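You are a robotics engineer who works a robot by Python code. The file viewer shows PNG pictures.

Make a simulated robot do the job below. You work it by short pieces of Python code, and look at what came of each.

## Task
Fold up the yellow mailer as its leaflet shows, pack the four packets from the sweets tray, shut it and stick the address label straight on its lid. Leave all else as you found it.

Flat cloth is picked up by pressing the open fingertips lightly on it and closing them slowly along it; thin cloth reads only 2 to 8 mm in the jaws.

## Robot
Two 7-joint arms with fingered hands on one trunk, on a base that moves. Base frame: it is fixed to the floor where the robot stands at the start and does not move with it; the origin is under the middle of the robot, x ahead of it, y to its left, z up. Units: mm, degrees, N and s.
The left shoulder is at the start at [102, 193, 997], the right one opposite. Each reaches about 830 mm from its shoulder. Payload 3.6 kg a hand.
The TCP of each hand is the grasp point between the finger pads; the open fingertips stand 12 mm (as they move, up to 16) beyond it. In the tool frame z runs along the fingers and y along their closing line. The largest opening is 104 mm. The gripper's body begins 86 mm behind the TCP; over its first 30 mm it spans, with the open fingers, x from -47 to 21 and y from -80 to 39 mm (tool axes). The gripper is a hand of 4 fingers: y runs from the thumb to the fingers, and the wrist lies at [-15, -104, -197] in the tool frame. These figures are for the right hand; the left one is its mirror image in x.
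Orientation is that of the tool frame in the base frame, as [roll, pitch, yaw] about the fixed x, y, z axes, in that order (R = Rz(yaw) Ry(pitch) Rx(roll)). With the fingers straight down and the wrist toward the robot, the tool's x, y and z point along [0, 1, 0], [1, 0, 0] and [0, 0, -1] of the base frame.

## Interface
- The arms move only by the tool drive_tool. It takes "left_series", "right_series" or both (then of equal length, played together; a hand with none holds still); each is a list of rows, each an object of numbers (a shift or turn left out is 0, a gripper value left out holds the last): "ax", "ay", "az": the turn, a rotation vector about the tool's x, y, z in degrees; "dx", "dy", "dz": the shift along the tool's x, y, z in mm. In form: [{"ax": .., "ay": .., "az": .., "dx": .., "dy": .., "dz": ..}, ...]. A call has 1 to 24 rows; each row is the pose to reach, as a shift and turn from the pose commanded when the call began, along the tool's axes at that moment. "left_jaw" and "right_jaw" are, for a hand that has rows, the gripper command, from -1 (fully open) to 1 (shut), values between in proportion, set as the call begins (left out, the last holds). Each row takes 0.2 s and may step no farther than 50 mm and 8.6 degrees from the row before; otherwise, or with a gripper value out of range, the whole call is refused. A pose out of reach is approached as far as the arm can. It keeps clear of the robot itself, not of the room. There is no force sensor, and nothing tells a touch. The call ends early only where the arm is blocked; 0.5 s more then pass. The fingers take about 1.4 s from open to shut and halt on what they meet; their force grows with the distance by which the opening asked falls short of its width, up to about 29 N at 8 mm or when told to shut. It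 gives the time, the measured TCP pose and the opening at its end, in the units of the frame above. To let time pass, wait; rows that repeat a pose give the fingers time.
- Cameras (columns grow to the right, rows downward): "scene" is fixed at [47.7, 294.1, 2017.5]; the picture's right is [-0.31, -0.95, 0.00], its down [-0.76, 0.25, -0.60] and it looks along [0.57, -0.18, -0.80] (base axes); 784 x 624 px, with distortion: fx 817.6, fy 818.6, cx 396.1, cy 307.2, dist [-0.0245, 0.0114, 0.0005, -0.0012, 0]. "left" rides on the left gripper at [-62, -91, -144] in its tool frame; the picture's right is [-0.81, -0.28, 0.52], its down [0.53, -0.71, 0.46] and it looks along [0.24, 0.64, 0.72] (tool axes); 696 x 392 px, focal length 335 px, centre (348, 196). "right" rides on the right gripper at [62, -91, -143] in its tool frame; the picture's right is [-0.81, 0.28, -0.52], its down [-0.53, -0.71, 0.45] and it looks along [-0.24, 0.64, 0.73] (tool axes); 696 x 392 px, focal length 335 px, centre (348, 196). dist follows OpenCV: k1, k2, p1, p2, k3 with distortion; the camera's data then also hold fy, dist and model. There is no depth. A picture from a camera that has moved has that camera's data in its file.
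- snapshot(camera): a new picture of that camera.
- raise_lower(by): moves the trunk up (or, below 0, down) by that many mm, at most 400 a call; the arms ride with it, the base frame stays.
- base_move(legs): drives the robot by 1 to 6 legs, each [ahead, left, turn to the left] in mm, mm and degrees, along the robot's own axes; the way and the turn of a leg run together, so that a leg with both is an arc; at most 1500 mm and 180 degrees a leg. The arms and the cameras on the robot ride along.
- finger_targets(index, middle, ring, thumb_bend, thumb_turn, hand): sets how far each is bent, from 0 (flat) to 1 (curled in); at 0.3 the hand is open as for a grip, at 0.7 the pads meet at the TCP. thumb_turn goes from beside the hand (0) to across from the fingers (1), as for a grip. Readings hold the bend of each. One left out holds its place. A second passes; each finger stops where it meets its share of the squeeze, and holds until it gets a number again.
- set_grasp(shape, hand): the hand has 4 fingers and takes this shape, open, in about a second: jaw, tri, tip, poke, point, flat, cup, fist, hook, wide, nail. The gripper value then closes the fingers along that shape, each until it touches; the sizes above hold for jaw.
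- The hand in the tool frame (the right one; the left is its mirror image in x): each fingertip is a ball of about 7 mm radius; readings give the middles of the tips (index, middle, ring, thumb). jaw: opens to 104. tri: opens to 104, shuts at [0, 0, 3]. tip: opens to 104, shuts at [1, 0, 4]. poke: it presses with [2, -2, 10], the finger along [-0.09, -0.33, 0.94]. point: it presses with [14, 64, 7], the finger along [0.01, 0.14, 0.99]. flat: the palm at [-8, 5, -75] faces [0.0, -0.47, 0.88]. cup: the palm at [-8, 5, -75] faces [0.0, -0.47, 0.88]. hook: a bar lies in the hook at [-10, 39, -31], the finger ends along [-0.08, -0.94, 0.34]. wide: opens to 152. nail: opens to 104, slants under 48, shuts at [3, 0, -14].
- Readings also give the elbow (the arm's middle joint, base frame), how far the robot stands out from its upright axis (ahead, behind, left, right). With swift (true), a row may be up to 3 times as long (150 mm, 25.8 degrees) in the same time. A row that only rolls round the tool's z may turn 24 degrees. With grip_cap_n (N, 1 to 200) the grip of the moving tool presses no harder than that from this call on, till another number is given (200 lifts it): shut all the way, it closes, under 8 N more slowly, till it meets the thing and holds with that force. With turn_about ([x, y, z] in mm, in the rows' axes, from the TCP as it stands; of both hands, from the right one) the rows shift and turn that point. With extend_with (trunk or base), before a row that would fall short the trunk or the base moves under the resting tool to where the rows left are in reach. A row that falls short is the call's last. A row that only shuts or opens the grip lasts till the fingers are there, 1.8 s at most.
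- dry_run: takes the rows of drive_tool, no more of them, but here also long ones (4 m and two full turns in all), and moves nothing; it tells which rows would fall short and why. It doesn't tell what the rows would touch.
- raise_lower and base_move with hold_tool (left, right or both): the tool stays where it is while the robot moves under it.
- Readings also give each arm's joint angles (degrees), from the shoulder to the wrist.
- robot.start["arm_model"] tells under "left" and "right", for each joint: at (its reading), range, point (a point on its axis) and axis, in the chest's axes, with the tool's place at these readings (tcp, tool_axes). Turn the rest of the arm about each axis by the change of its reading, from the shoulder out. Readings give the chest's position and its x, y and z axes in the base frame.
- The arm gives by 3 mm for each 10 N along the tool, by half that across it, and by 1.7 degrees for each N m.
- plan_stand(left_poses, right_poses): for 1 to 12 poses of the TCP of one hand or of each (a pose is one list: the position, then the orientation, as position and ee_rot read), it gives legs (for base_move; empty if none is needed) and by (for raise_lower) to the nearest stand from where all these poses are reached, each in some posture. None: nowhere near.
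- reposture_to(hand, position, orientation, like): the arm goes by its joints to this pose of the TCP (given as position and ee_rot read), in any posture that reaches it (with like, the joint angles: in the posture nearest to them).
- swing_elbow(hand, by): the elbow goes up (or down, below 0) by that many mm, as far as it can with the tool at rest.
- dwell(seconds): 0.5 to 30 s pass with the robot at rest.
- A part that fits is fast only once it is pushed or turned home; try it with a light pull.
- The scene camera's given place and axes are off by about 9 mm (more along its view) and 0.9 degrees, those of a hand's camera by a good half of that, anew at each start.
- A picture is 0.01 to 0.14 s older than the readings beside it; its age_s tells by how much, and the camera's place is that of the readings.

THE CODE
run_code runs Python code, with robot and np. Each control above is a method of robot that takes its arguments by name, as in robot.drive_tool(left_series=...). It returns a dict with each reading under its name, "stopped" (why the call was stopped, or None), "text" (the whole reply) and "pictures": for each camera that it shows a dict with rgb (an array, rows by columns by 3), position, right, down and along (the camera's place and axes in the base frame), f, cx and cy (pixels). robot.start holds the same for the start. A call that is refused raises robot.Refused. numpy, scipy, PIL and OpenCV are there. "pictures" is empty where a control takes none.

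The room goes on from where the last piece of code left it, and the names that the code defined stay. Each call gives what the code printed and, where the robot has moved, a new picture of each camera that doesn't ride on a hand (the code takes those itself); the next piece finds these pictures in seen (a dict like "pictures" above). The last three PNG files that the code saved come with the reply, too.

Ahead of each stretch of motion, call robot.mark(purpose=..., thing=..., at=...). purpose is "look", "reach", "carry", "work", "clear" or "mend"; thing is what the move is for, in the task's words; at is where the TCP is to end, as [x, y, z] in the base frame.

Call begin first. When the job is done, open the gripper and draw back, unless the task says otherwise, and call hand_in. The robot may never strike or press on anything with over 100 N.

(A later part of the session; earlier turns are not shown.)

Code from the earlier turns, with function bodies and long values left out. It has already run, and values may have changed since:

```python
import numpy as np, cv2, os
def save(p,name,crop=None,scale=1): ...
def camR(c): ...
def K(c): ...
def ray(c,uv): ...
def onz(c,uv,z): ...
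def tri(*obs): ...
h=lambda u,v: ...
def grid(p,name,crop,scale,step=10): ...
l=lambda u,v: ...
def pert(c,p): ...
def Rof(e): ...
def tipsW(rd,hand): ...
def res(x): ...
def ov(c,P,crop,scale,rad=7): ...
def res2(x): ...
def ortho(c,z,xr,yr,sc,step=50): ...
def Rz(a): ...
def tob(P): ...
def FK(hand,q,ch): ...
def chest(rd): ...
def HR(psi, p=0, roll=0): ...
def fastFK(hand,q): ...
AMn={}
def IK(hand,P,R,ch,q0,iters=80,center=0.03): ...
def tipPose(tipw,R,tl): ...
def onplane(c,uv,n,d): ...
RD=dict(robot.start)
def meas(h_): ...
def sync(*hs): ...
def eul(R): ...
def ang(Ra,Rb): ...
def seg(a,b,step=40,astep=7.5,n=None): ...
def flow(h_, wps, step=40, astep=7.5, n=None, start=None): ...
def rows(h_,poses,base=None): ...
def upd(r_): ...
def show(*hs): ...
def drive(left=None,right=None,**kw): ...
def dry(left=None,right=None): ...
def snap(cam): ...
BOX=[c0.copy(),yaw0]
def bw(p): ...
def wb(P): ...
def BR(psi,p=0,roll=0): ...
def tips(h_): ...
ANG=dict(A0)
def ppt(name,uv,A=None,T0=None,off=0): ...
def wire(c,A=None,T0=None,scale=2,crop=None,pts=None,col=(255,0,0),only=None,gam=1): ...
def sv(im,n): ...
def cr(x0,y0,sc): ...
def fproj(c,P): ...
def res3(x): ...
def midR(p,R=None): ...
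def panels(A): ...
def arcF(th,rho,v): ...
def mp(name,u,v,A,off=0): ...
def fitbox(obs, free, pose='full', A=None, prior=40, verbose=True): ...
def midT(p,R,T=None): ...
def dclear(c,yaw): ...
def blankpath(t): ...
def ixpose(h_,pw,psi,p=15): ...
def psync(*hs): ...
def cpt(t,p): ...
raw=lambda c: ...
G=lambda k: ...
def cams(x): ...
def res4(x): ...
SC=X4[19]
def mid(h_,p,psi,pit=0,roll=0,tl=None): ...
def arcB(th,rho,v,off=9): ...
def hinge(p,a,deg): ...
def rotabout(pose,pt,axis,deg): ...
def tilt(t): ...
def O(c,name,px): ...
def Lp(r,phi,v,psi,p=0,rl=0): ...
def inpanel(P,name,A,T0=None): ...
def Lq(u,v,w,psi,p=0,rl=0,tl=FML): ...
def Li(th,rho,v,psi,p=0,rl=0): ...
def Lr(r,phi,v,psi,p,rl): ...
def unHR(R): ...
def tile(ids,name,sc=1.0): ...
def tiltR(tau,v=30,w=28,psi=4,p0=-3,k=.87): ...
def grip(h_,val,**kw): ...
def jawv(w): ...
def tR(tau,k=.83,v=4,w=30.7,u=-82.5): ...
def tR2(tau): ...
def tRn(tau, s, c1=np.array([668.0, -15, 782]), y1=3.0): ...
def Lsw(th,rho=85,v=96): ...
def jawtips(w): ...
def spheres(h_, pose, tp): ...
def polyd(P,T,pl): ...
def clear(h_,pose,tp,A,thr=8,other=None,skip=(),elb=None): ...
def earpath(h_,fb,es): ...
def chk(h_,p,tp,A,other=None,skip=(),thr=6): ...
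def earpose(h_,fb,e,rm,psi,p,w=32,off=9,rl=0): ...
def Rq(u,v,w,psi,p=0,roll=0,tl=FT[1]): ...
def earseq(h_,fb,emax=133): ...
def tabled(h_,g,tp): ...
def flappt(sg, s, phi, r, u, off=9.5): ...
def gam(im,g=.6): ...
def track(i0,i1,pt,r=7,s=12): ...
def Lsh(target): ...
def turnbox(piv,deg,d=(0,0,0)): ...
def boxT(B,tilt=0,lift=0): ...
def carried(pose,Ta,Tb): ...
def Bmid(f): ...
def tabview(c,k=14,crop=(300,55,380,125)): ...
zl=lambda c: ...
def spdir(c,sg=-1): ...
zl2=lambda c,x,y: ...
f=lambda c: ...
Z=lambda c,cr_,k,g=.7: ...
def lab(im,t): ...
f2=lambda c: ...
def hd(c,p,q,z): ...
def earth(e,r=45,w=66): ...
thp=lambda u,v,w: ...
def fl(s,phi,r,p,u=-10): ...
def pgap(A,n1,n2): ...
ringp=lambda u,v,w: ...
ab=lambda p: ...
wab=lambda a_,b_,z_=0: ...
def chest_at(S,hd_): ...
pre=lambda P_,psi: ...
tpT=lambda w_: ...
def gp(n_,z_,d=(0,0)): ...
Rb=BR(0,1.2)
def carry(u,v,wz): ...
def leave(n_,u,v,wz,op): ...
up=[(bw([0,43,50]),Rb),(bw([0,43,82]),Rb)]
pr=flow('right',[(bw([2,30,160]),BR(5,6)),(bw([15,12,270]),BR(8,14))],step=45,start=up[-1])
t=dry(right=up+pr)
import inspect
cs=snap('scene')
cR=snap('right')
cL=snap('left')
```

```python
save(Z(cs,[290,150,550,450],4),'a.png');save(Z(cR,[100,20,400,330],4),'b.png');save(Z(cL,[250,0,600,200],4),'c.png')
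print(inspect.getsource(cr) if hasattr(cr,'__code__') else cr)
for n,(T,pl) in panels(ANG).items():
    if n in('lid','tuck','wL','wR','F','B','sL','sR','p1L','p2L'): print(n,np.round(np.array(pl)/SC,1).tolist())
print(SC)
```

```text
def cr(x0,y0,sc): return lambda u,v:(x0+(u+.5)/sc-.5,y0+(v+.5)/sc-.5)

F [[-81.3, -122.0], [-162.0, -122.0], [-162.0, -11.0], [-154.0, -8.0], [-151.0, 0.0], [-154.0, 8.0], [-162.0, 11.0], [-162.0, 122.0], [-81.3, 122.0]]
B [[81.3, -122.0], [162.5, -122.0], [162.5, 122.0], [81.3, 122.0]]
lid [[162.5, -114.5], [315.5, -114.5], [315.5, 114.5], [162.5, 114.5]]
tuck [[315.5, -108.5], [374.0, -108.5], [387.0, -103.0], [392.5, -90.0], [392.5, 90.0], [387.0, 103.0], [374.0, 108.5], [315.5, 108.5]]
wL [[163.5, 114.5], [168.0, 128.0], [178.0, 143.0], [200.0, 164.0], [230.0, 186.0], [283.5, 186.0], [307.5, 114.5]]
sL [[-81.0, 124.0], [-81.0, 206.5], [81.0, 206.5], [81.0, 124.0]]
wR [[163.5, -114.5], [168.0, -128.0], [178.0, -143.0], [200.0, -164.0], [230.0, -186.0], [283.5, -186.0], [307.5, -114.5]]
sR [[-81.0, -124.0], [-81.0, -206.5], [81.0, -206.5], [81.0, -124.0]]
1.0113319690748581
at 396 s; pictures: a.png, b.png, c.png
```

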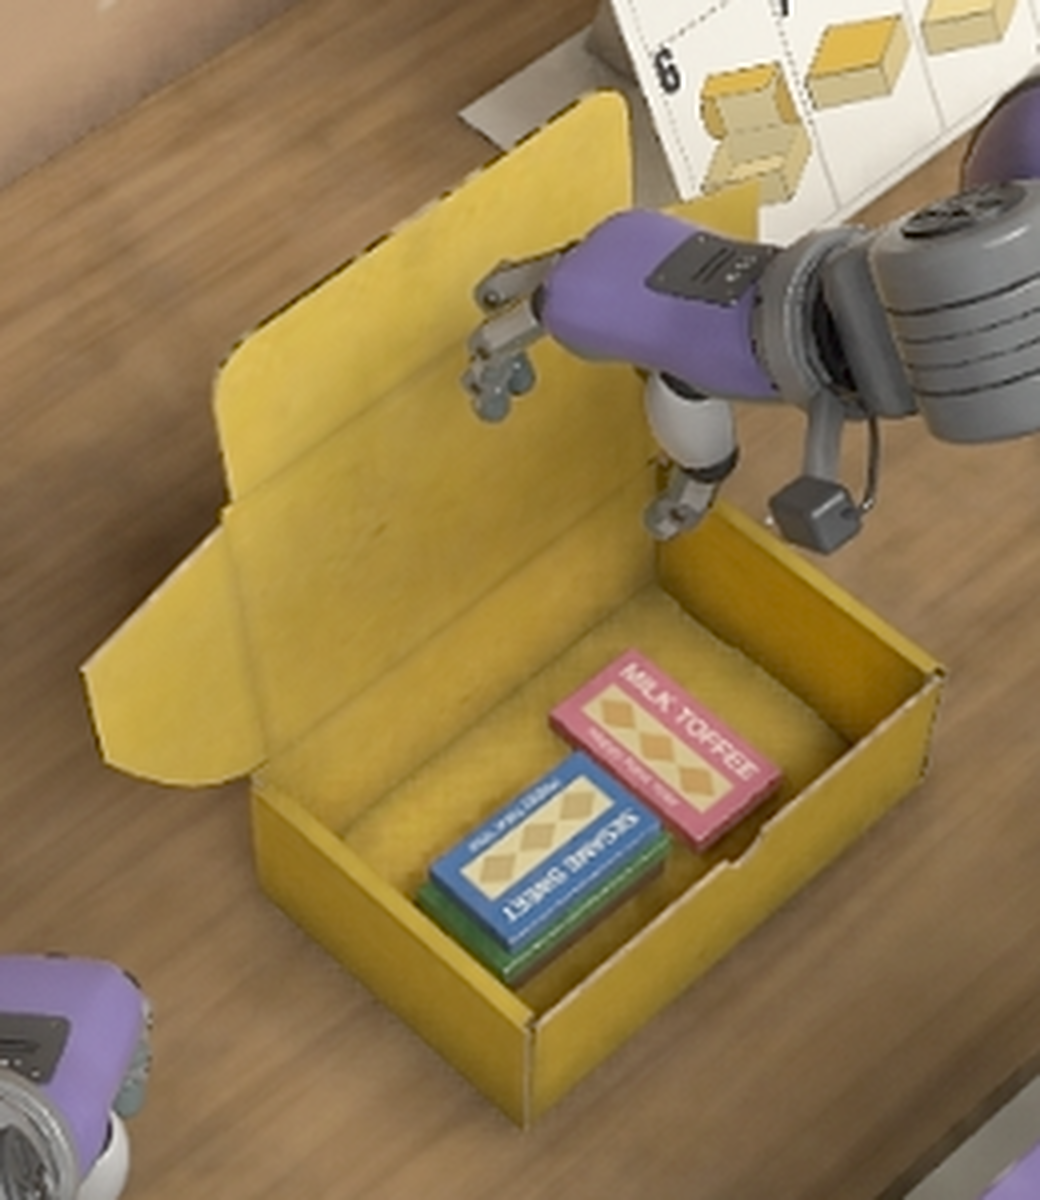

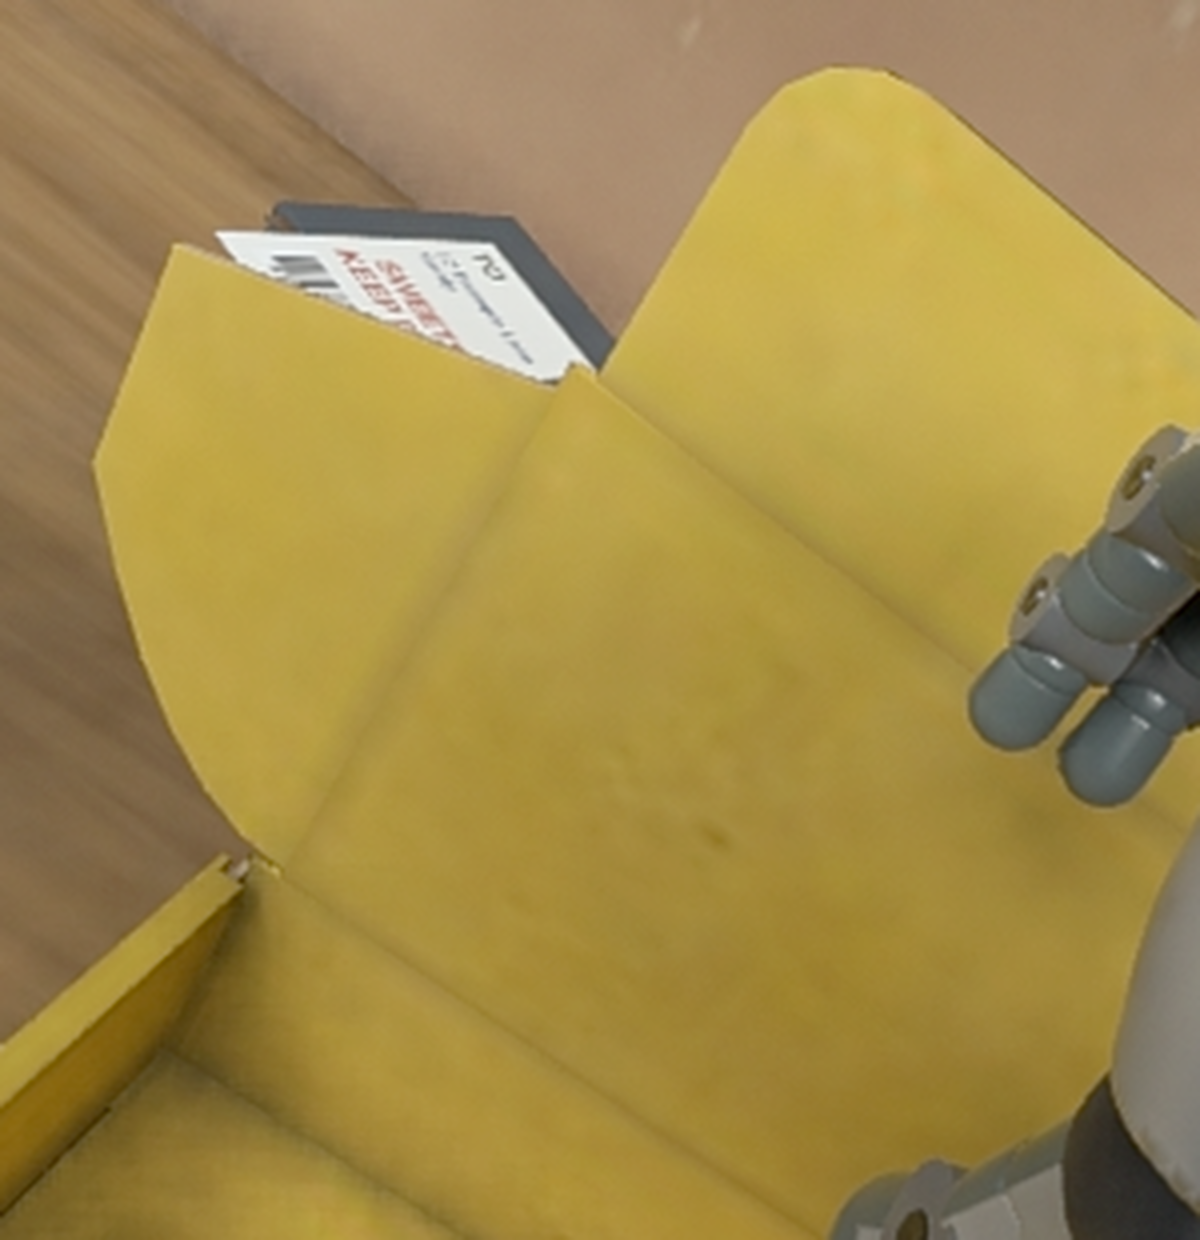

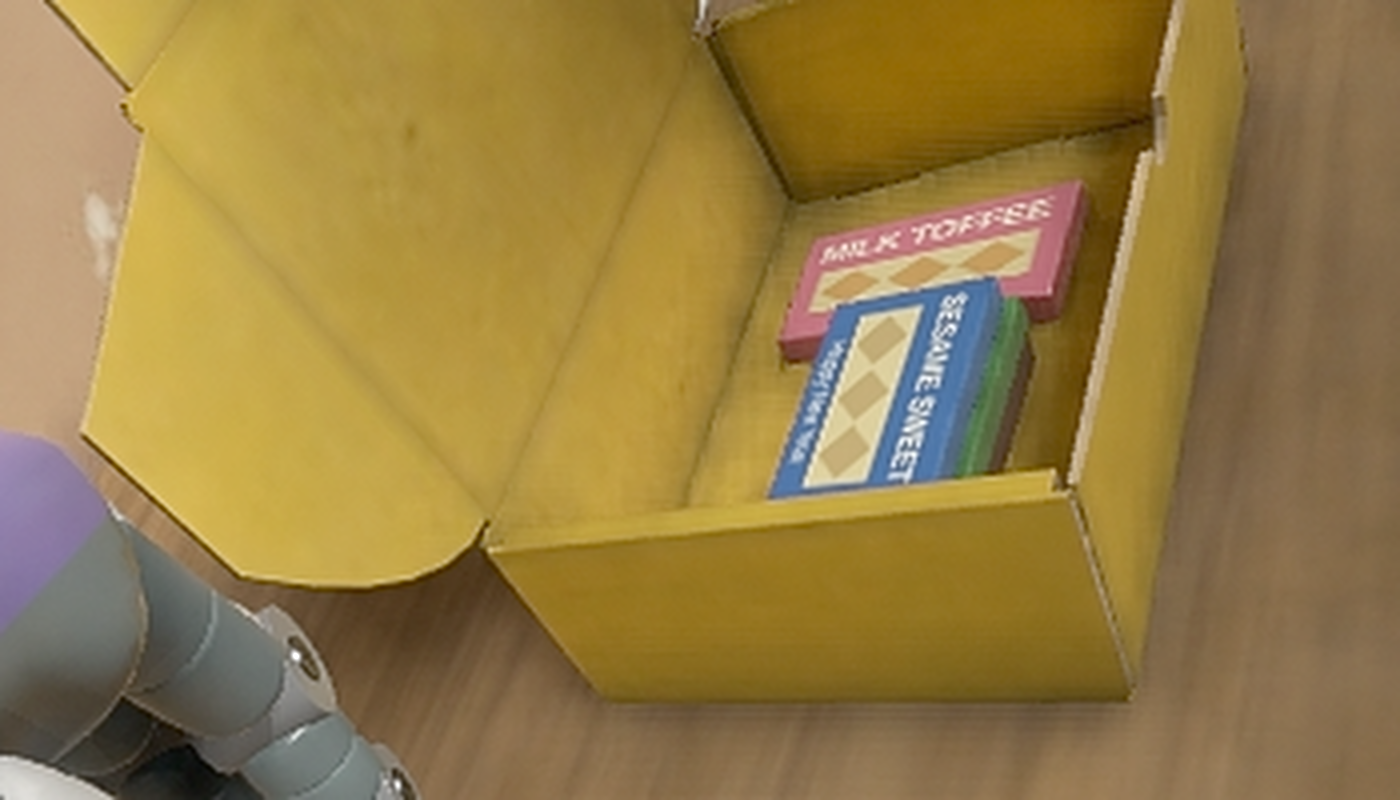

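```python
a_=cr(290,150,4);b_=cr(100,20,4);c_=cr(250,0,4)
obs=[(cs,'F',(-162,122),a_(535,1025)),(cs,'F',(-162,-122),a_(936,680)),(cs,'F',(-162,11),a_(724,864)),(cs,'F',(-162,-11),a_(760,831)),
(cs,'sL',(81,206.5),a_(251,790)),(cs,'sL',(-81,206.5),a_(524,1028)),
(cs,'lid',(315.5,114.5),a_(224,508)),(cs,'wL',(283.5,186),a_(84,671)),(cs,'wL',(230,186),a_(104,762)),(cs,'wR',(283.5,-186),a_(757,183)),
(cs,'tuck',(315.5,108.5),a_(235,500)),
(cR,'lid',(315.5,114.5),b_(573,363)),(cR,'wL',(283.5,186),b_(177,244)),(cR,'wL',(230,186),b_(94,463)),(cR,'tuck',(315.5,108.5),b_(600,378)),(cR,'tuck',(374,108.5),b_(748,128)),(cR,'tuck',(392.5,90),b_(925,90)),(cR,'sL',(81,206.5),b_(222,855)),
(cL,'lid',(315.5,114.5),c_(125,102)),(cL,'wL',(283.5,186),c_(82,432)),(cL,'wL',(230,186),c_(240,575)),(cL,'sL',(81,206.5),c_(490,550)),(cL,'sL',(-81,206.5),c_(1066,493)),(cL,'F',(-162,122),c_(1075,484)),(cL,'F',(-162,11),c_(1145,152)),(cL,'F',(-162,-11),c_(1160,95)),
]
a,T0,yaw=fitbox(obs,['lid','wL','wR','tuck','F'],pose='flat')
save(wire(cs,a,T0,scale=3,crop=[250,130,620,460],gam=.7),'a.png');save(wire(cR,a,T0,scale=2,gam=.7),'b.png');save(wire(cL,a,T0,scale=2,gam=.7),'c.png')
```

```text
pos [776.5 -17.8 782.3] roll,pitch [ 0.2 -0.1] yaw 25.32 {'lid': (-6.2, 0.4), 'wL': (-1.5, 0.7), 'wR': (-1.1, 2.0), 'tuck': (3.2, 2.8), 'F': (92.0, 0.6)}
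res [1.4 1.5 0.5 0.7 1.8 1.5 1.8 0.2 0.9 0.7 1.5 1.8 2.4 1.  3.  3.7 3.6 0.8 3.5 1.3 1.3 2.5 0.8 1.6 0.9 0.9]
at 396 s; pictures: a.png, b.png, c.png
```

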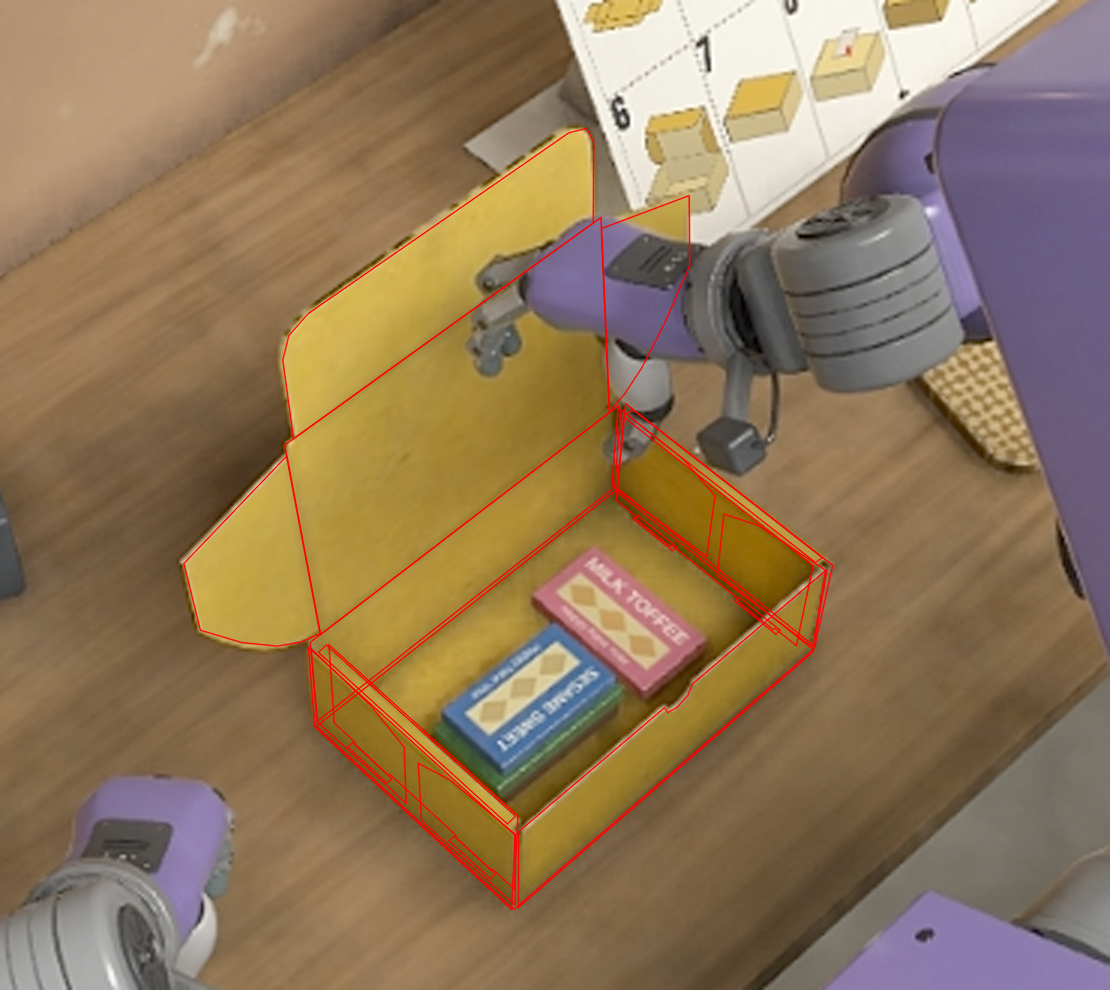

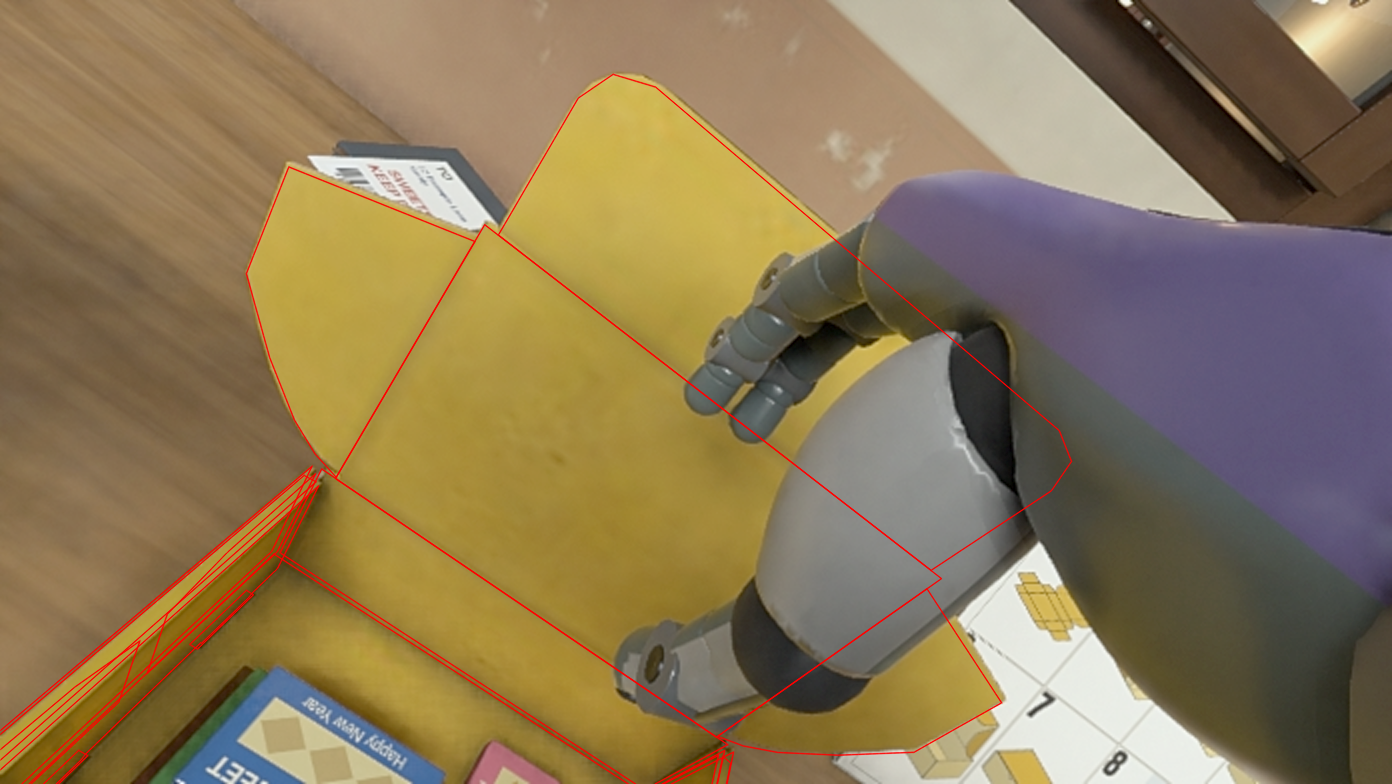

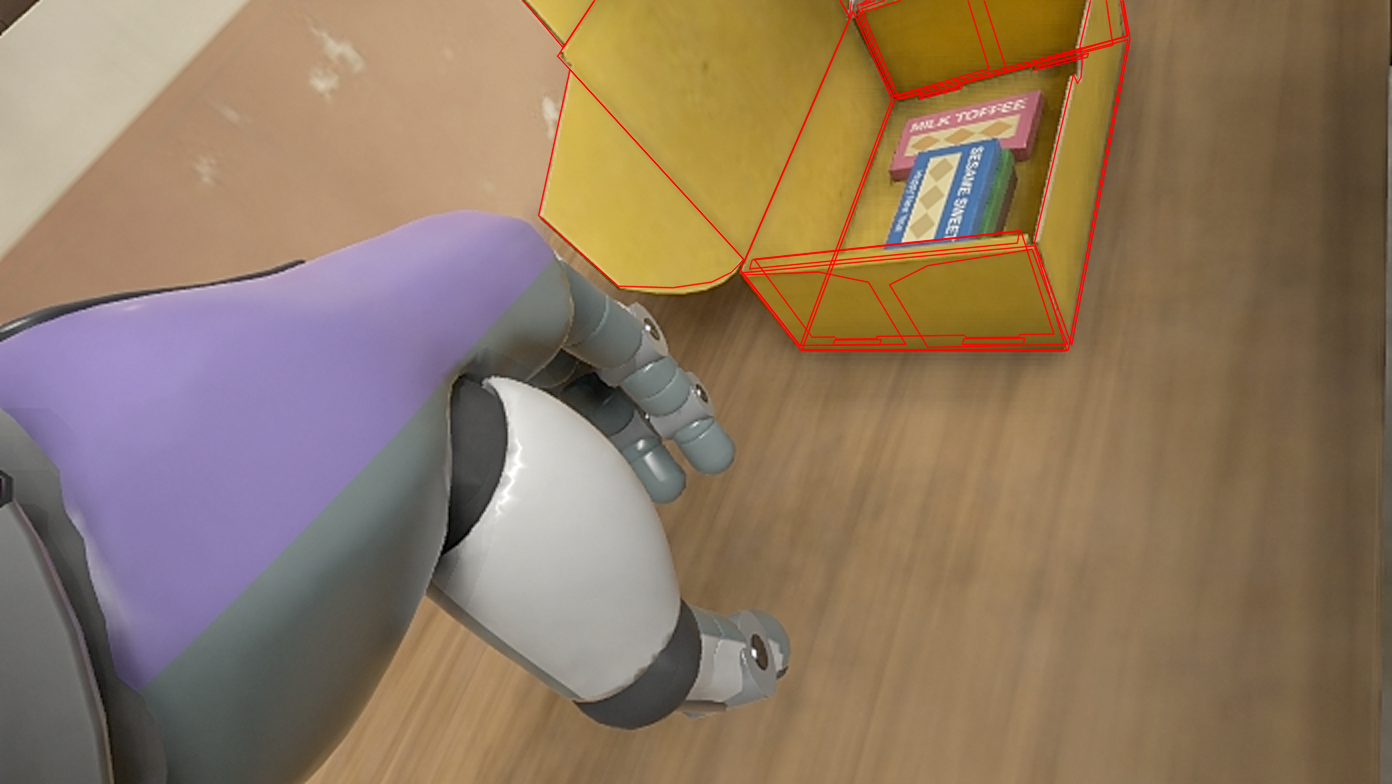

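```python
BOX[0]=np.array([776.5,-17.8,782.]);BOX[1]=25.3;ANG.update(lid=-6.2,wL=-1.5,wR=-1,tuck=1.5,F=91.5)
def AA(th=None,tau=None,wL=None,wR=None):
    A=dict(ANG)
    if th is not None: A['lid']=180-A['B']-th
    if tau is not None: A['tuck']=tau
    if wL is not None: A['wL']=wL
    if wR is not None: A['wR']=wR
    return A
print(mp('lid',162.5,0,ANG),mp('lid',315.5,0,ANG),mp('tuck',392.5,0,ANG),mp('tuck',392.5,0,ANG,off=5),mp('lid',315.5,0,AA(0)),mp('F',-162,50,ANG))
def tuckPose(th,tau,p,r=62,v=8):
    A=AA(th,tau);q=mp('tuck',315.5+r/SC,v/SC,A,off=-1)
    return tipPose(bw(q),BR(0,p),(0,0,3.5))
th0=180-ANG['B']-ANG['lid'];print(th0)
g0=tuckPose(th0,1.5,8);print(wb(g0[0]))
psync('right')
pA=flow('right',[(bw((45,10,322)),BR(4,14)),(bw((92,8,338)),BR(0,12)),(bw((106,8,326)),BR(0,10)),g0],step=30)
for g in pA: print(np.round(wb(g[0])),clear('right',g,tpT(45),ANG,thr=12))
dry(right=pA)
arc=[(th0-1.5,8,13),(th0-3,18,21),(th0-4,28,28),(th0-5,38,35),(th0-5.5,48,42),(th0-6,58,49),(th0-6,68,56),(th0-6,78,63),(th0-6,87,70),(th0-6,95,77),(th0-6,101,83)]
pB=[tuckPose(*x) for x in arc]
for x,g in zip(arc,pB): print(x,np.round(wb(g[0])),clear('right',g,tpT(2),AA(x[0],x[1]),thr=14,skip=('tuck',)))
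dry(right=pA+pB)
q=np.array(RD['right_joint_angles'] if 'right_joint_angles' in RD else [0]*7);print([k for k in RD])
```

```text
[84.4  0.  83.5] [102.5   0.  237.1] [109.6   0.  314.7] [104.6   0.  315.2] [-71.8   0.   85.2] [-81.6  50.6  83.1]
96.7
[108.6   8.  302.3]
[ 21.  10. 295.] []
[ 37.  10. 315.] []
[ 57.  10. 328.] []
[ 83.   8. 337.] []
[105.   8. 328.] []
[109.   8. 302.] []
every row is in reach
right fingertips at the last pose, as now bent (base frame): [[904.0, 62.0, 1086.0], [912.0, 47.0, 1086.0], [871.0, 8.0, 1139.0], [839.0, 21.0, 1076.0]]
(95.2, 8, 13) [ 96.   8. 303.] []
(93.7, 18, 21) [ 79.   8. 302.] []
(92.7, 28, 28) [ 64.   8. 298.] []
(91.7, 38, 35) [ 51.   8. 293.] []
(91.2, 48, 42) [ 40.   8. 285.] []
(90.7, 58, 49) [ 31.   8. 276.] []
(90.7, 68, 56) [ 26.   8. 267.] []
(90.7, 78, 63) [ 22.   8. 256.] []
(90.7, 87, 70) [ 20.   8. 246.] []
(90.7, 95, 77) [ 19.   8. 237.] []
(90.7, 101, 83) [ 20.   8. 230.] []
every row is in reach
right fingertips at the last pose, as now bent (base frame): [[797.0, 11.0, 1050.0], [804.0, -4.0, 1051.0], [753.0, -47.0, 1012.0], [792.0, -1.0, 973.0]]
['stopped', 'text', 'time', 'left_position', 'left_ee_rot', 'left_gripper_width', 'left_shape', 'left_bend', 'left_fingertips', 'left_joint angles', 'left_elbow', 'right_position', 'right_ee_rot', 'right_gripper_width', 'right_shape', 'right_bend', 'right_fingertips', 'right_joint angles', 'right_elbow', 'trunk travel left (down, up)', 'robot x, y, heading', 'stands out', 'chest position', 'chest axes', 'pictures', 'arm_model', "left joints allow a turn about the tool's z of", "right joints allow a turn about the tool's z of", 'right hand out of reach, approached as far as the arm can', 'moved under the tool (ahead, left, up)']
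at 396 s; pictures: scene
```

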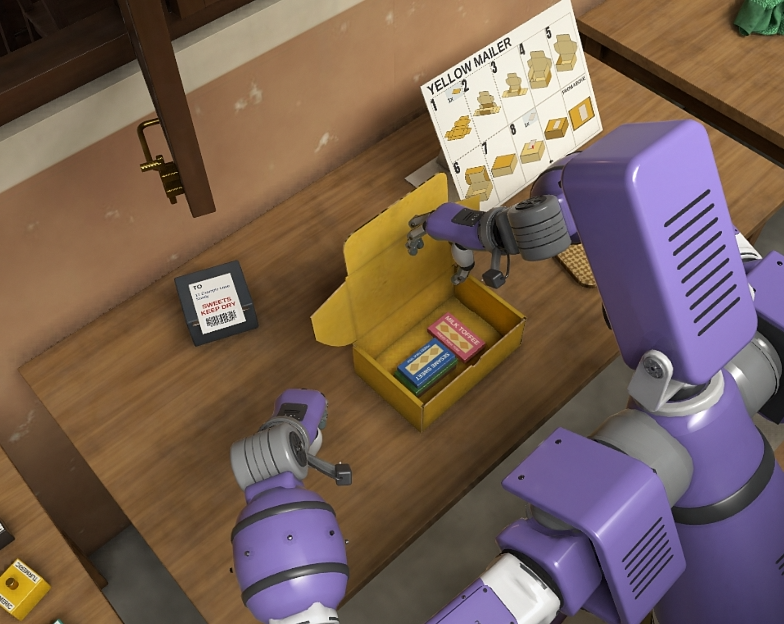

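```python
robot.mark(purpose='reach',thing='tuck flap of the mailer lid',at=g0[0].round().tolist())
drive(right=pA,right_jaw=jawv(45));show()
cs=snap('scene');cR=snap('right');cL=snap('left')
print(wb(meas('right')[0]),np.round(wb(np.array(RD['right_fingertips'])),1))
save(wire(cs,scale=3,crop=[250,130,620,460],gam=.7),'a.png');save(wire(cR,scale=2,gam=.7),'b.png')
```

```text
left pos [588.3 241.5 981. ] dev [ 0.7 -0.4 -0.6] rotdev [0. 0. 0.] w 39.7 q [ 91.  93. -52. 120. 112. -56. -25.] elbow [ 195.  288. 1141.]
right pos [ 873.2   37.8 1085.1] dev [1.9 1.9 0.8] rotdev [-0.  -0.1  0. ] w 43.1 q [125.  21. -70.  96.  52. -96.  66.] elbow [ 786. -295. 1158.]
[111.2   8.9 303.1] [[-674.2  370.  -778.1]
 [-689.3  378.5 -778.2]
 [-720.8  352.3 -836.9]
 [-707.3  320.4 -778.2]]
at 398 s; pictures: scene, a.png, b.png
```

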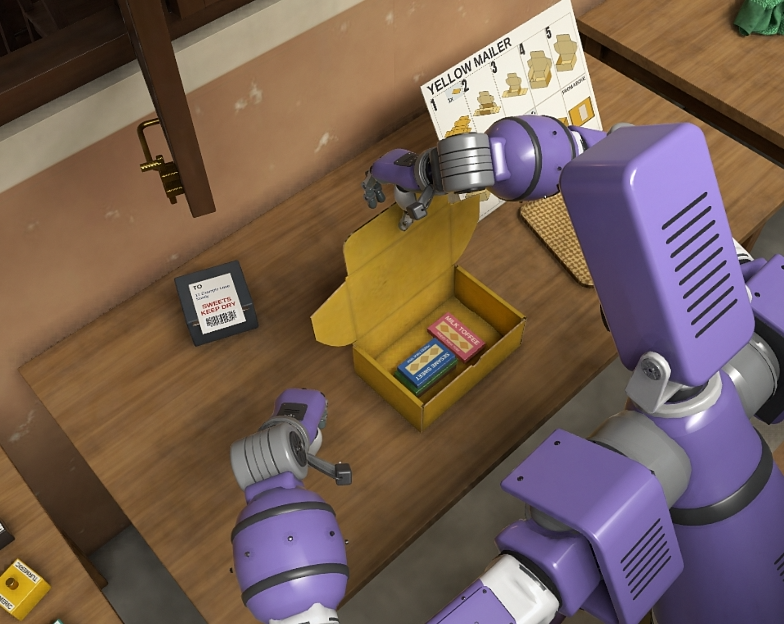

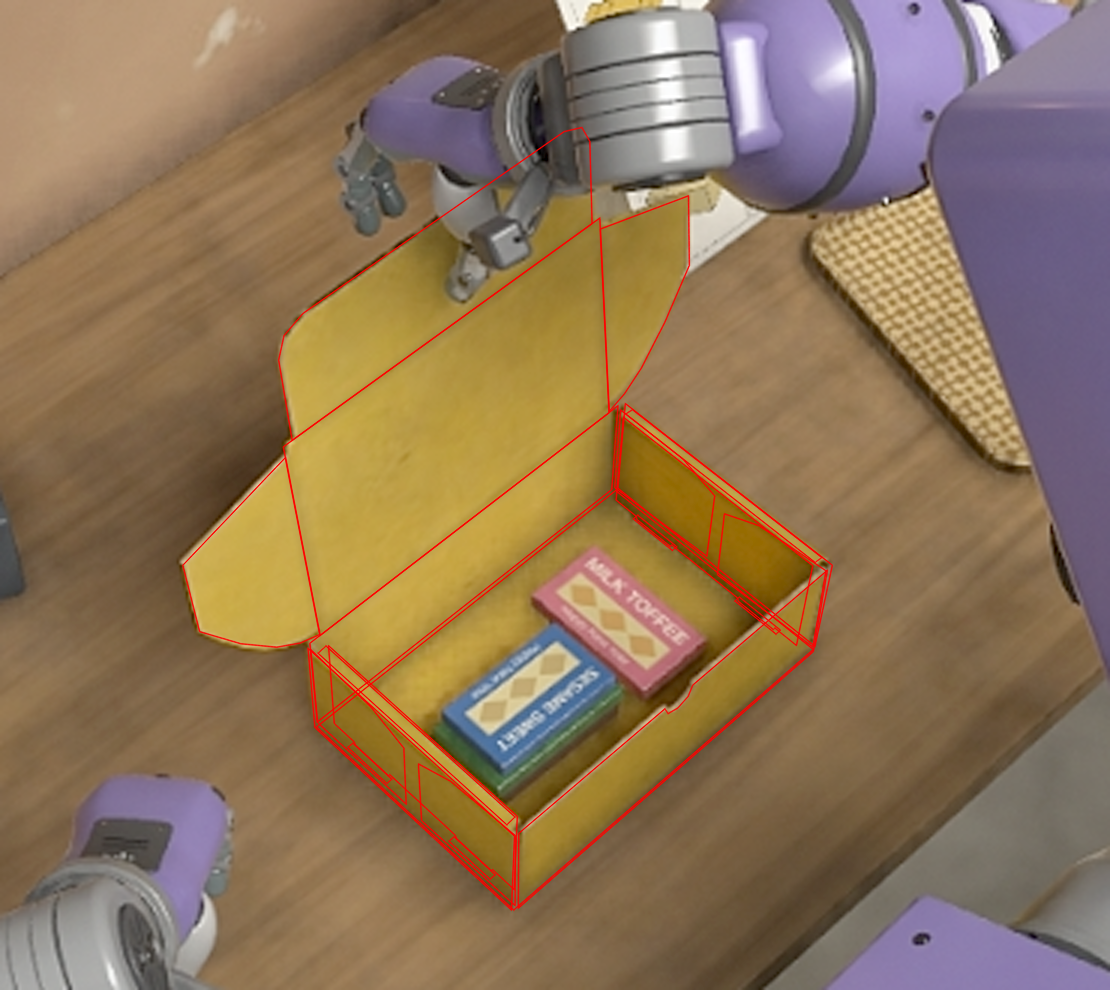

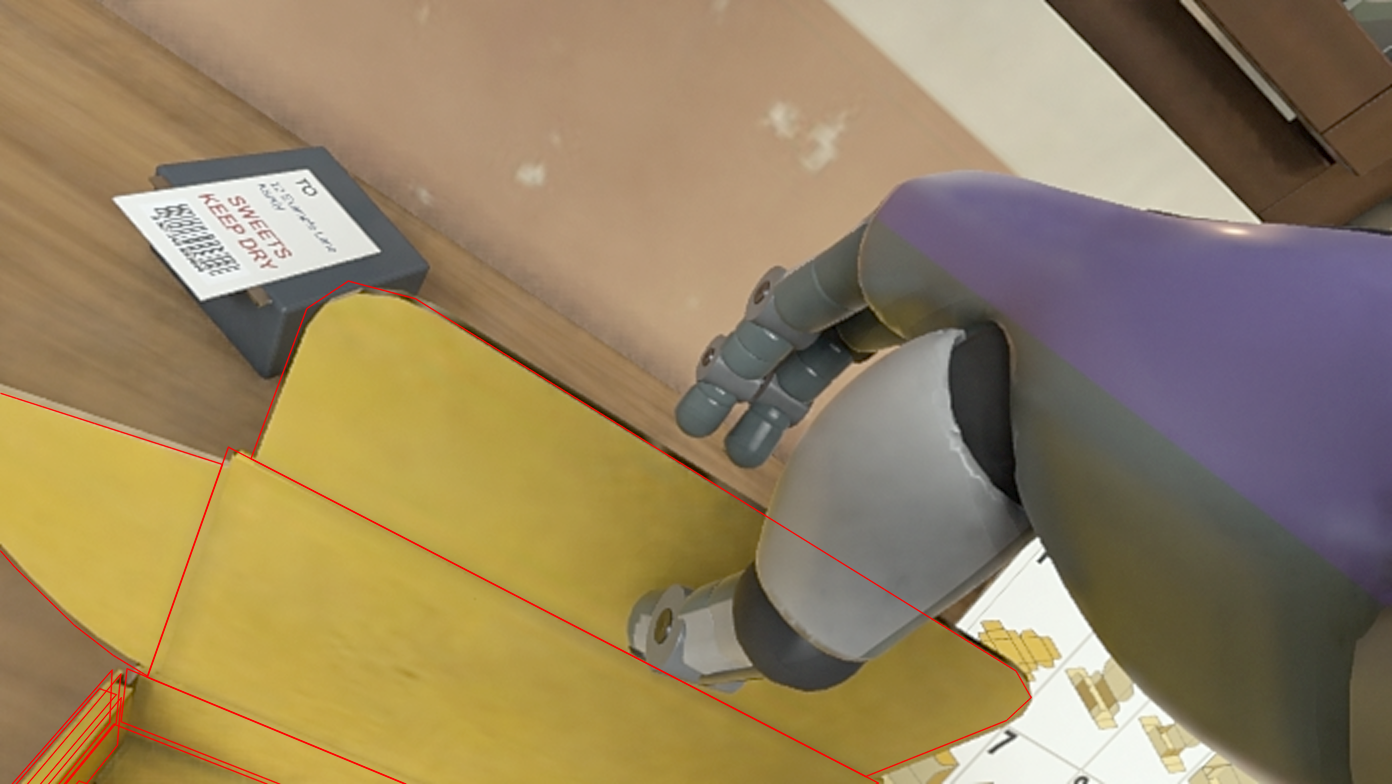

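```python
cRlab=cR;cSlab=cs
psync('right')
robot.mark(purpose='work',thing='tuck flap of the mailer lid',at=pB[-1][0].round().tolist())
grip('right',1.0,grip_cap_n=14)
drive(right=pB[:5]);show()
cs=snap('scene');cR=snap('right');cL=snap('left')
A=AA(arc[4][0],arc[4][1])
save(wire(cs,A,scale=3,crop=[250,130,620,460],gam=.7),'a.png');save(wire(cR,A,scale=2,gam=.7),'b.png');save(wire(cL,A,scale=2,gam=.7),'c.png')
```

```text
grip right 0.1 t 400.0
left pos [587.8 240.6 981.9] dev [ 0.2 -1.3  0.3] rotdev [0. 0. 0.] w 39.7 q [ 90.  93. -53. 120. 112. -56. -25.] elbow [ 194.  288. 1142.]
right pos [ 808.2    3.3 1073. ] dev [-1.4 -3.4  5.8] rotdev [ 0.6 -0.4 -0.3] w 0.1 q [ 120.   27.  -85.  134.   12. -107.   89.] elbow [ 792. -331. 1124.]
at 402 s; pictures: scene, a.png, b.png, c.png
```

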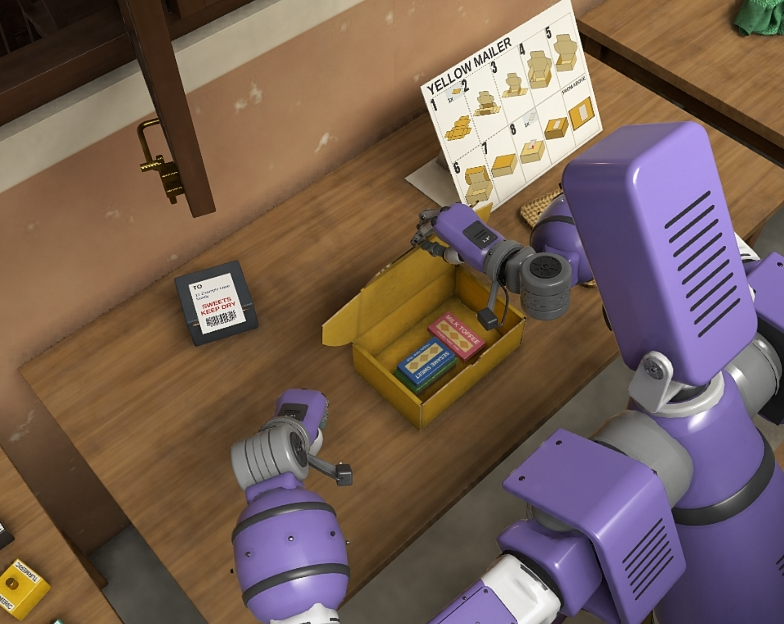

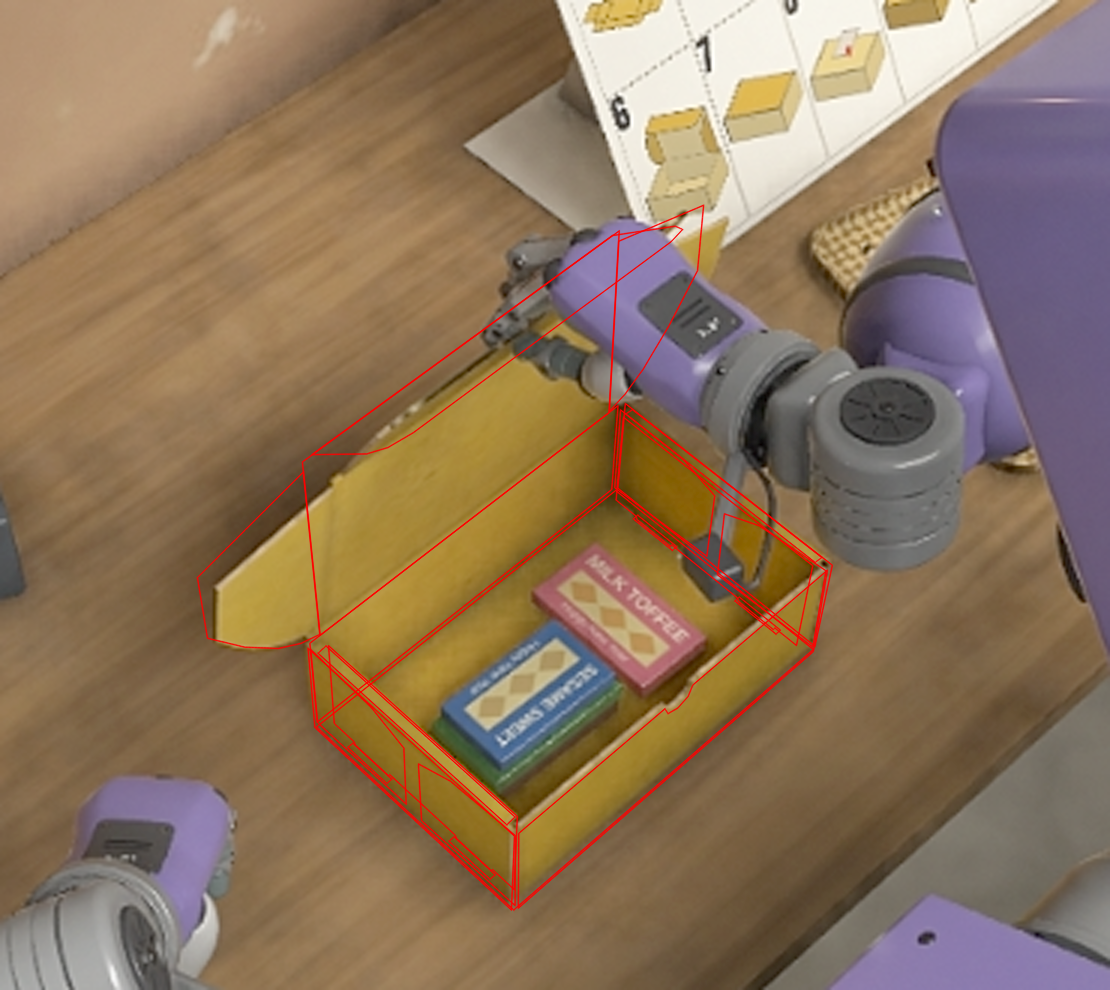

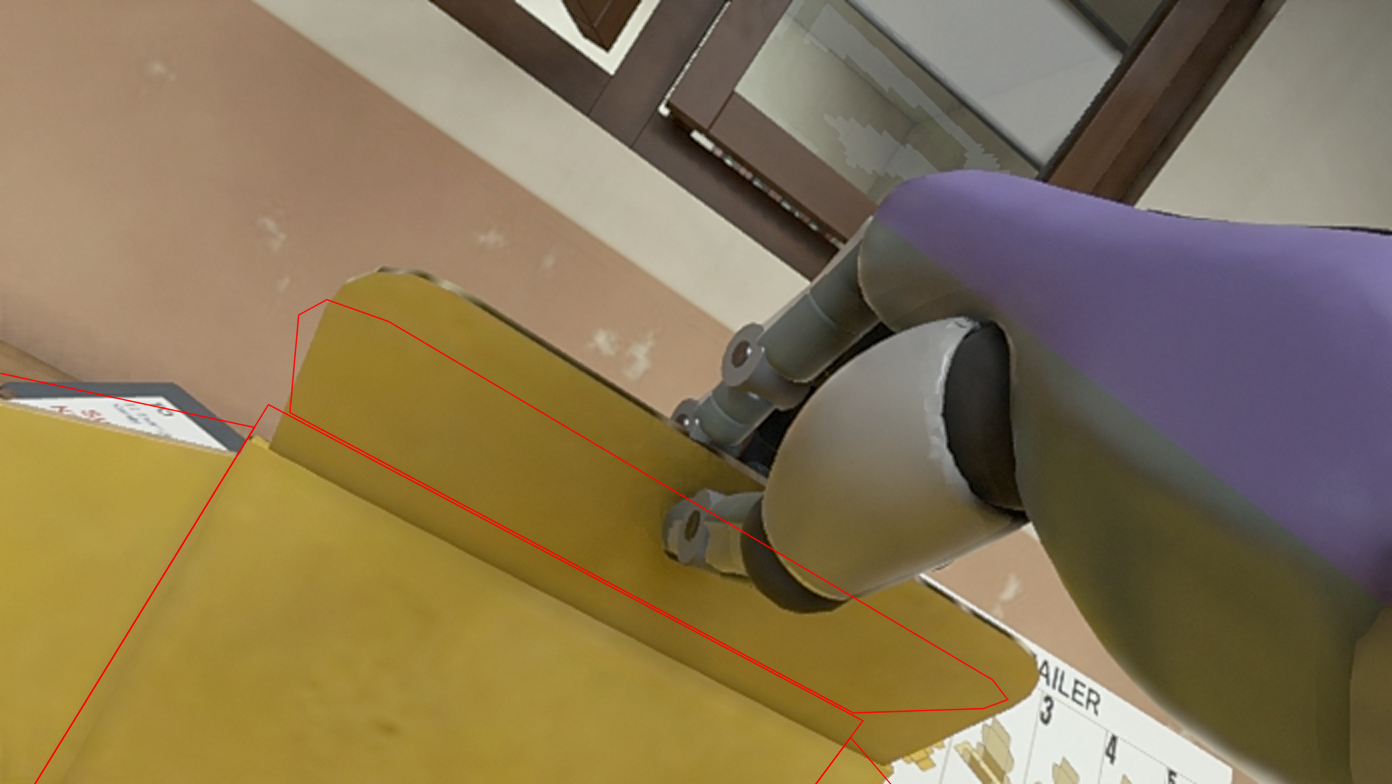

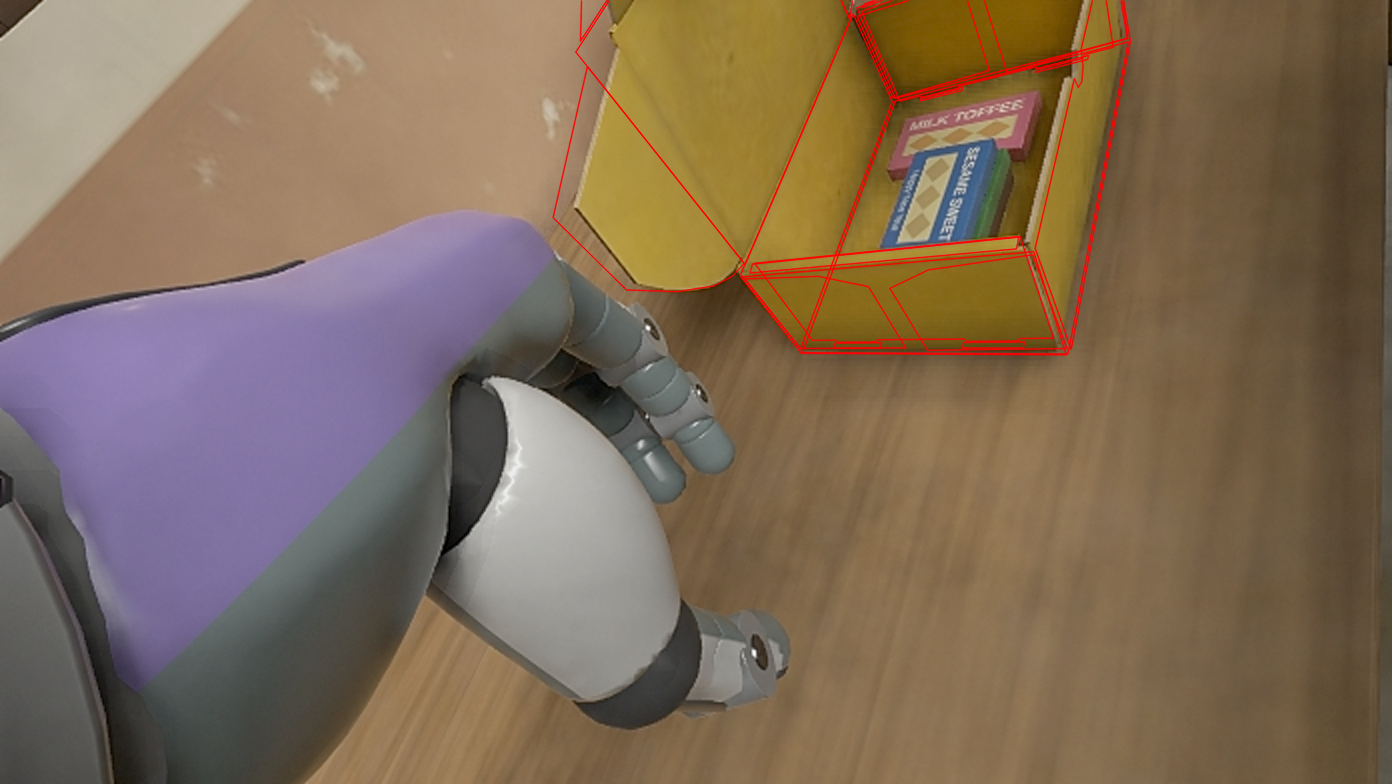

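```python
s_=cr(250,130,3)
obs=[(cs,'lid',(315.5,114.5),s_(332,477)),(cs,'wL',(283.5,186),s_(217,588)),(cs,'wR',(283.5,-186),s_(724,219)),(cs,'F',(-162,122),s_(519,826)),(cs,'F',(-162,-122),s_(826,567)),(cs,'sL',(81,206.5),s_(308,648)),
(cR,'lid',(315.5,114.5),h(254,435)),(cR,'tuck',(315.5,108.5),h(270,446)),(cR,'tuck',(374,108.5),h(333,298)),(cR,'tuck',(392.5,90),h(438,279)),
(cL,'lid',(315.5,114.5),h(611,33)),(cL,'wL',(283.5,186),h(577,208)),(cL,'wL',(230,186),h(636,284)),(cL,'sL',(81,206.5),h(740,274)),(cL,'sL',(-81,206.5),h(1026,251)),(cL,'F',(-162,11),h(1066,78))]
a,T0,yaw=fitbox(obs,['lid','wL','wR','tuck'],pose='flat',A=AA(82,25))
print(AMn['right']['rg'].tolist())
Pm,Rm=meas('right');c=wb(Pm+Rm@np.array([0,0,3.5]));print(c)
T=panels(a)['tuck'][0];print((np.linalg.inv(T)@np.r_[(Pm+Rm@np.array([0,0,3.5])-T0[0])@T0[1],1])[:3]-[315.5*SC,0,0]);print(RD['right_fingertips'])
save(wire(cs,a,T0,scale=3,crop=[250,130,620,460],gam=.7),'a.png');save(wire(cR,a,T0,scale=2,gam=.7),'b.png')
```

```text
pos [780.7 -19.9 781. ] roll,pitch [0. 0.] yaw 24.79 {'lid': (7.6, 0.3), 'wL': (-2.1, 0.8), 'wR': (-2.9, 2.0), 'tuck': (21.5, 0.7)}
res [1.  0.9 1.4 0.7 0.7 2.8 2.3 1.1 2.8 1.3 2.3 0.7 0.6 1.1 1.5 1.4]
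[[-66.0, 170.0], [-23.0, 147.0], [-147.0, 147.0], [2.0, 144.0], [-164.0, 164.0], [-115.0, 115.0], [-172.0, 172.0]]
[ 40.    5.5 288.4]
[58.7  9.7  0.1]
[[11.3, 7.1, 4.7], [-8.8, 7.4, 3.7], [-25.2, -5.0, -66.5], [0.2, -5.2, 3.1]]
at 402 s; pictures: a.png, b.png
```

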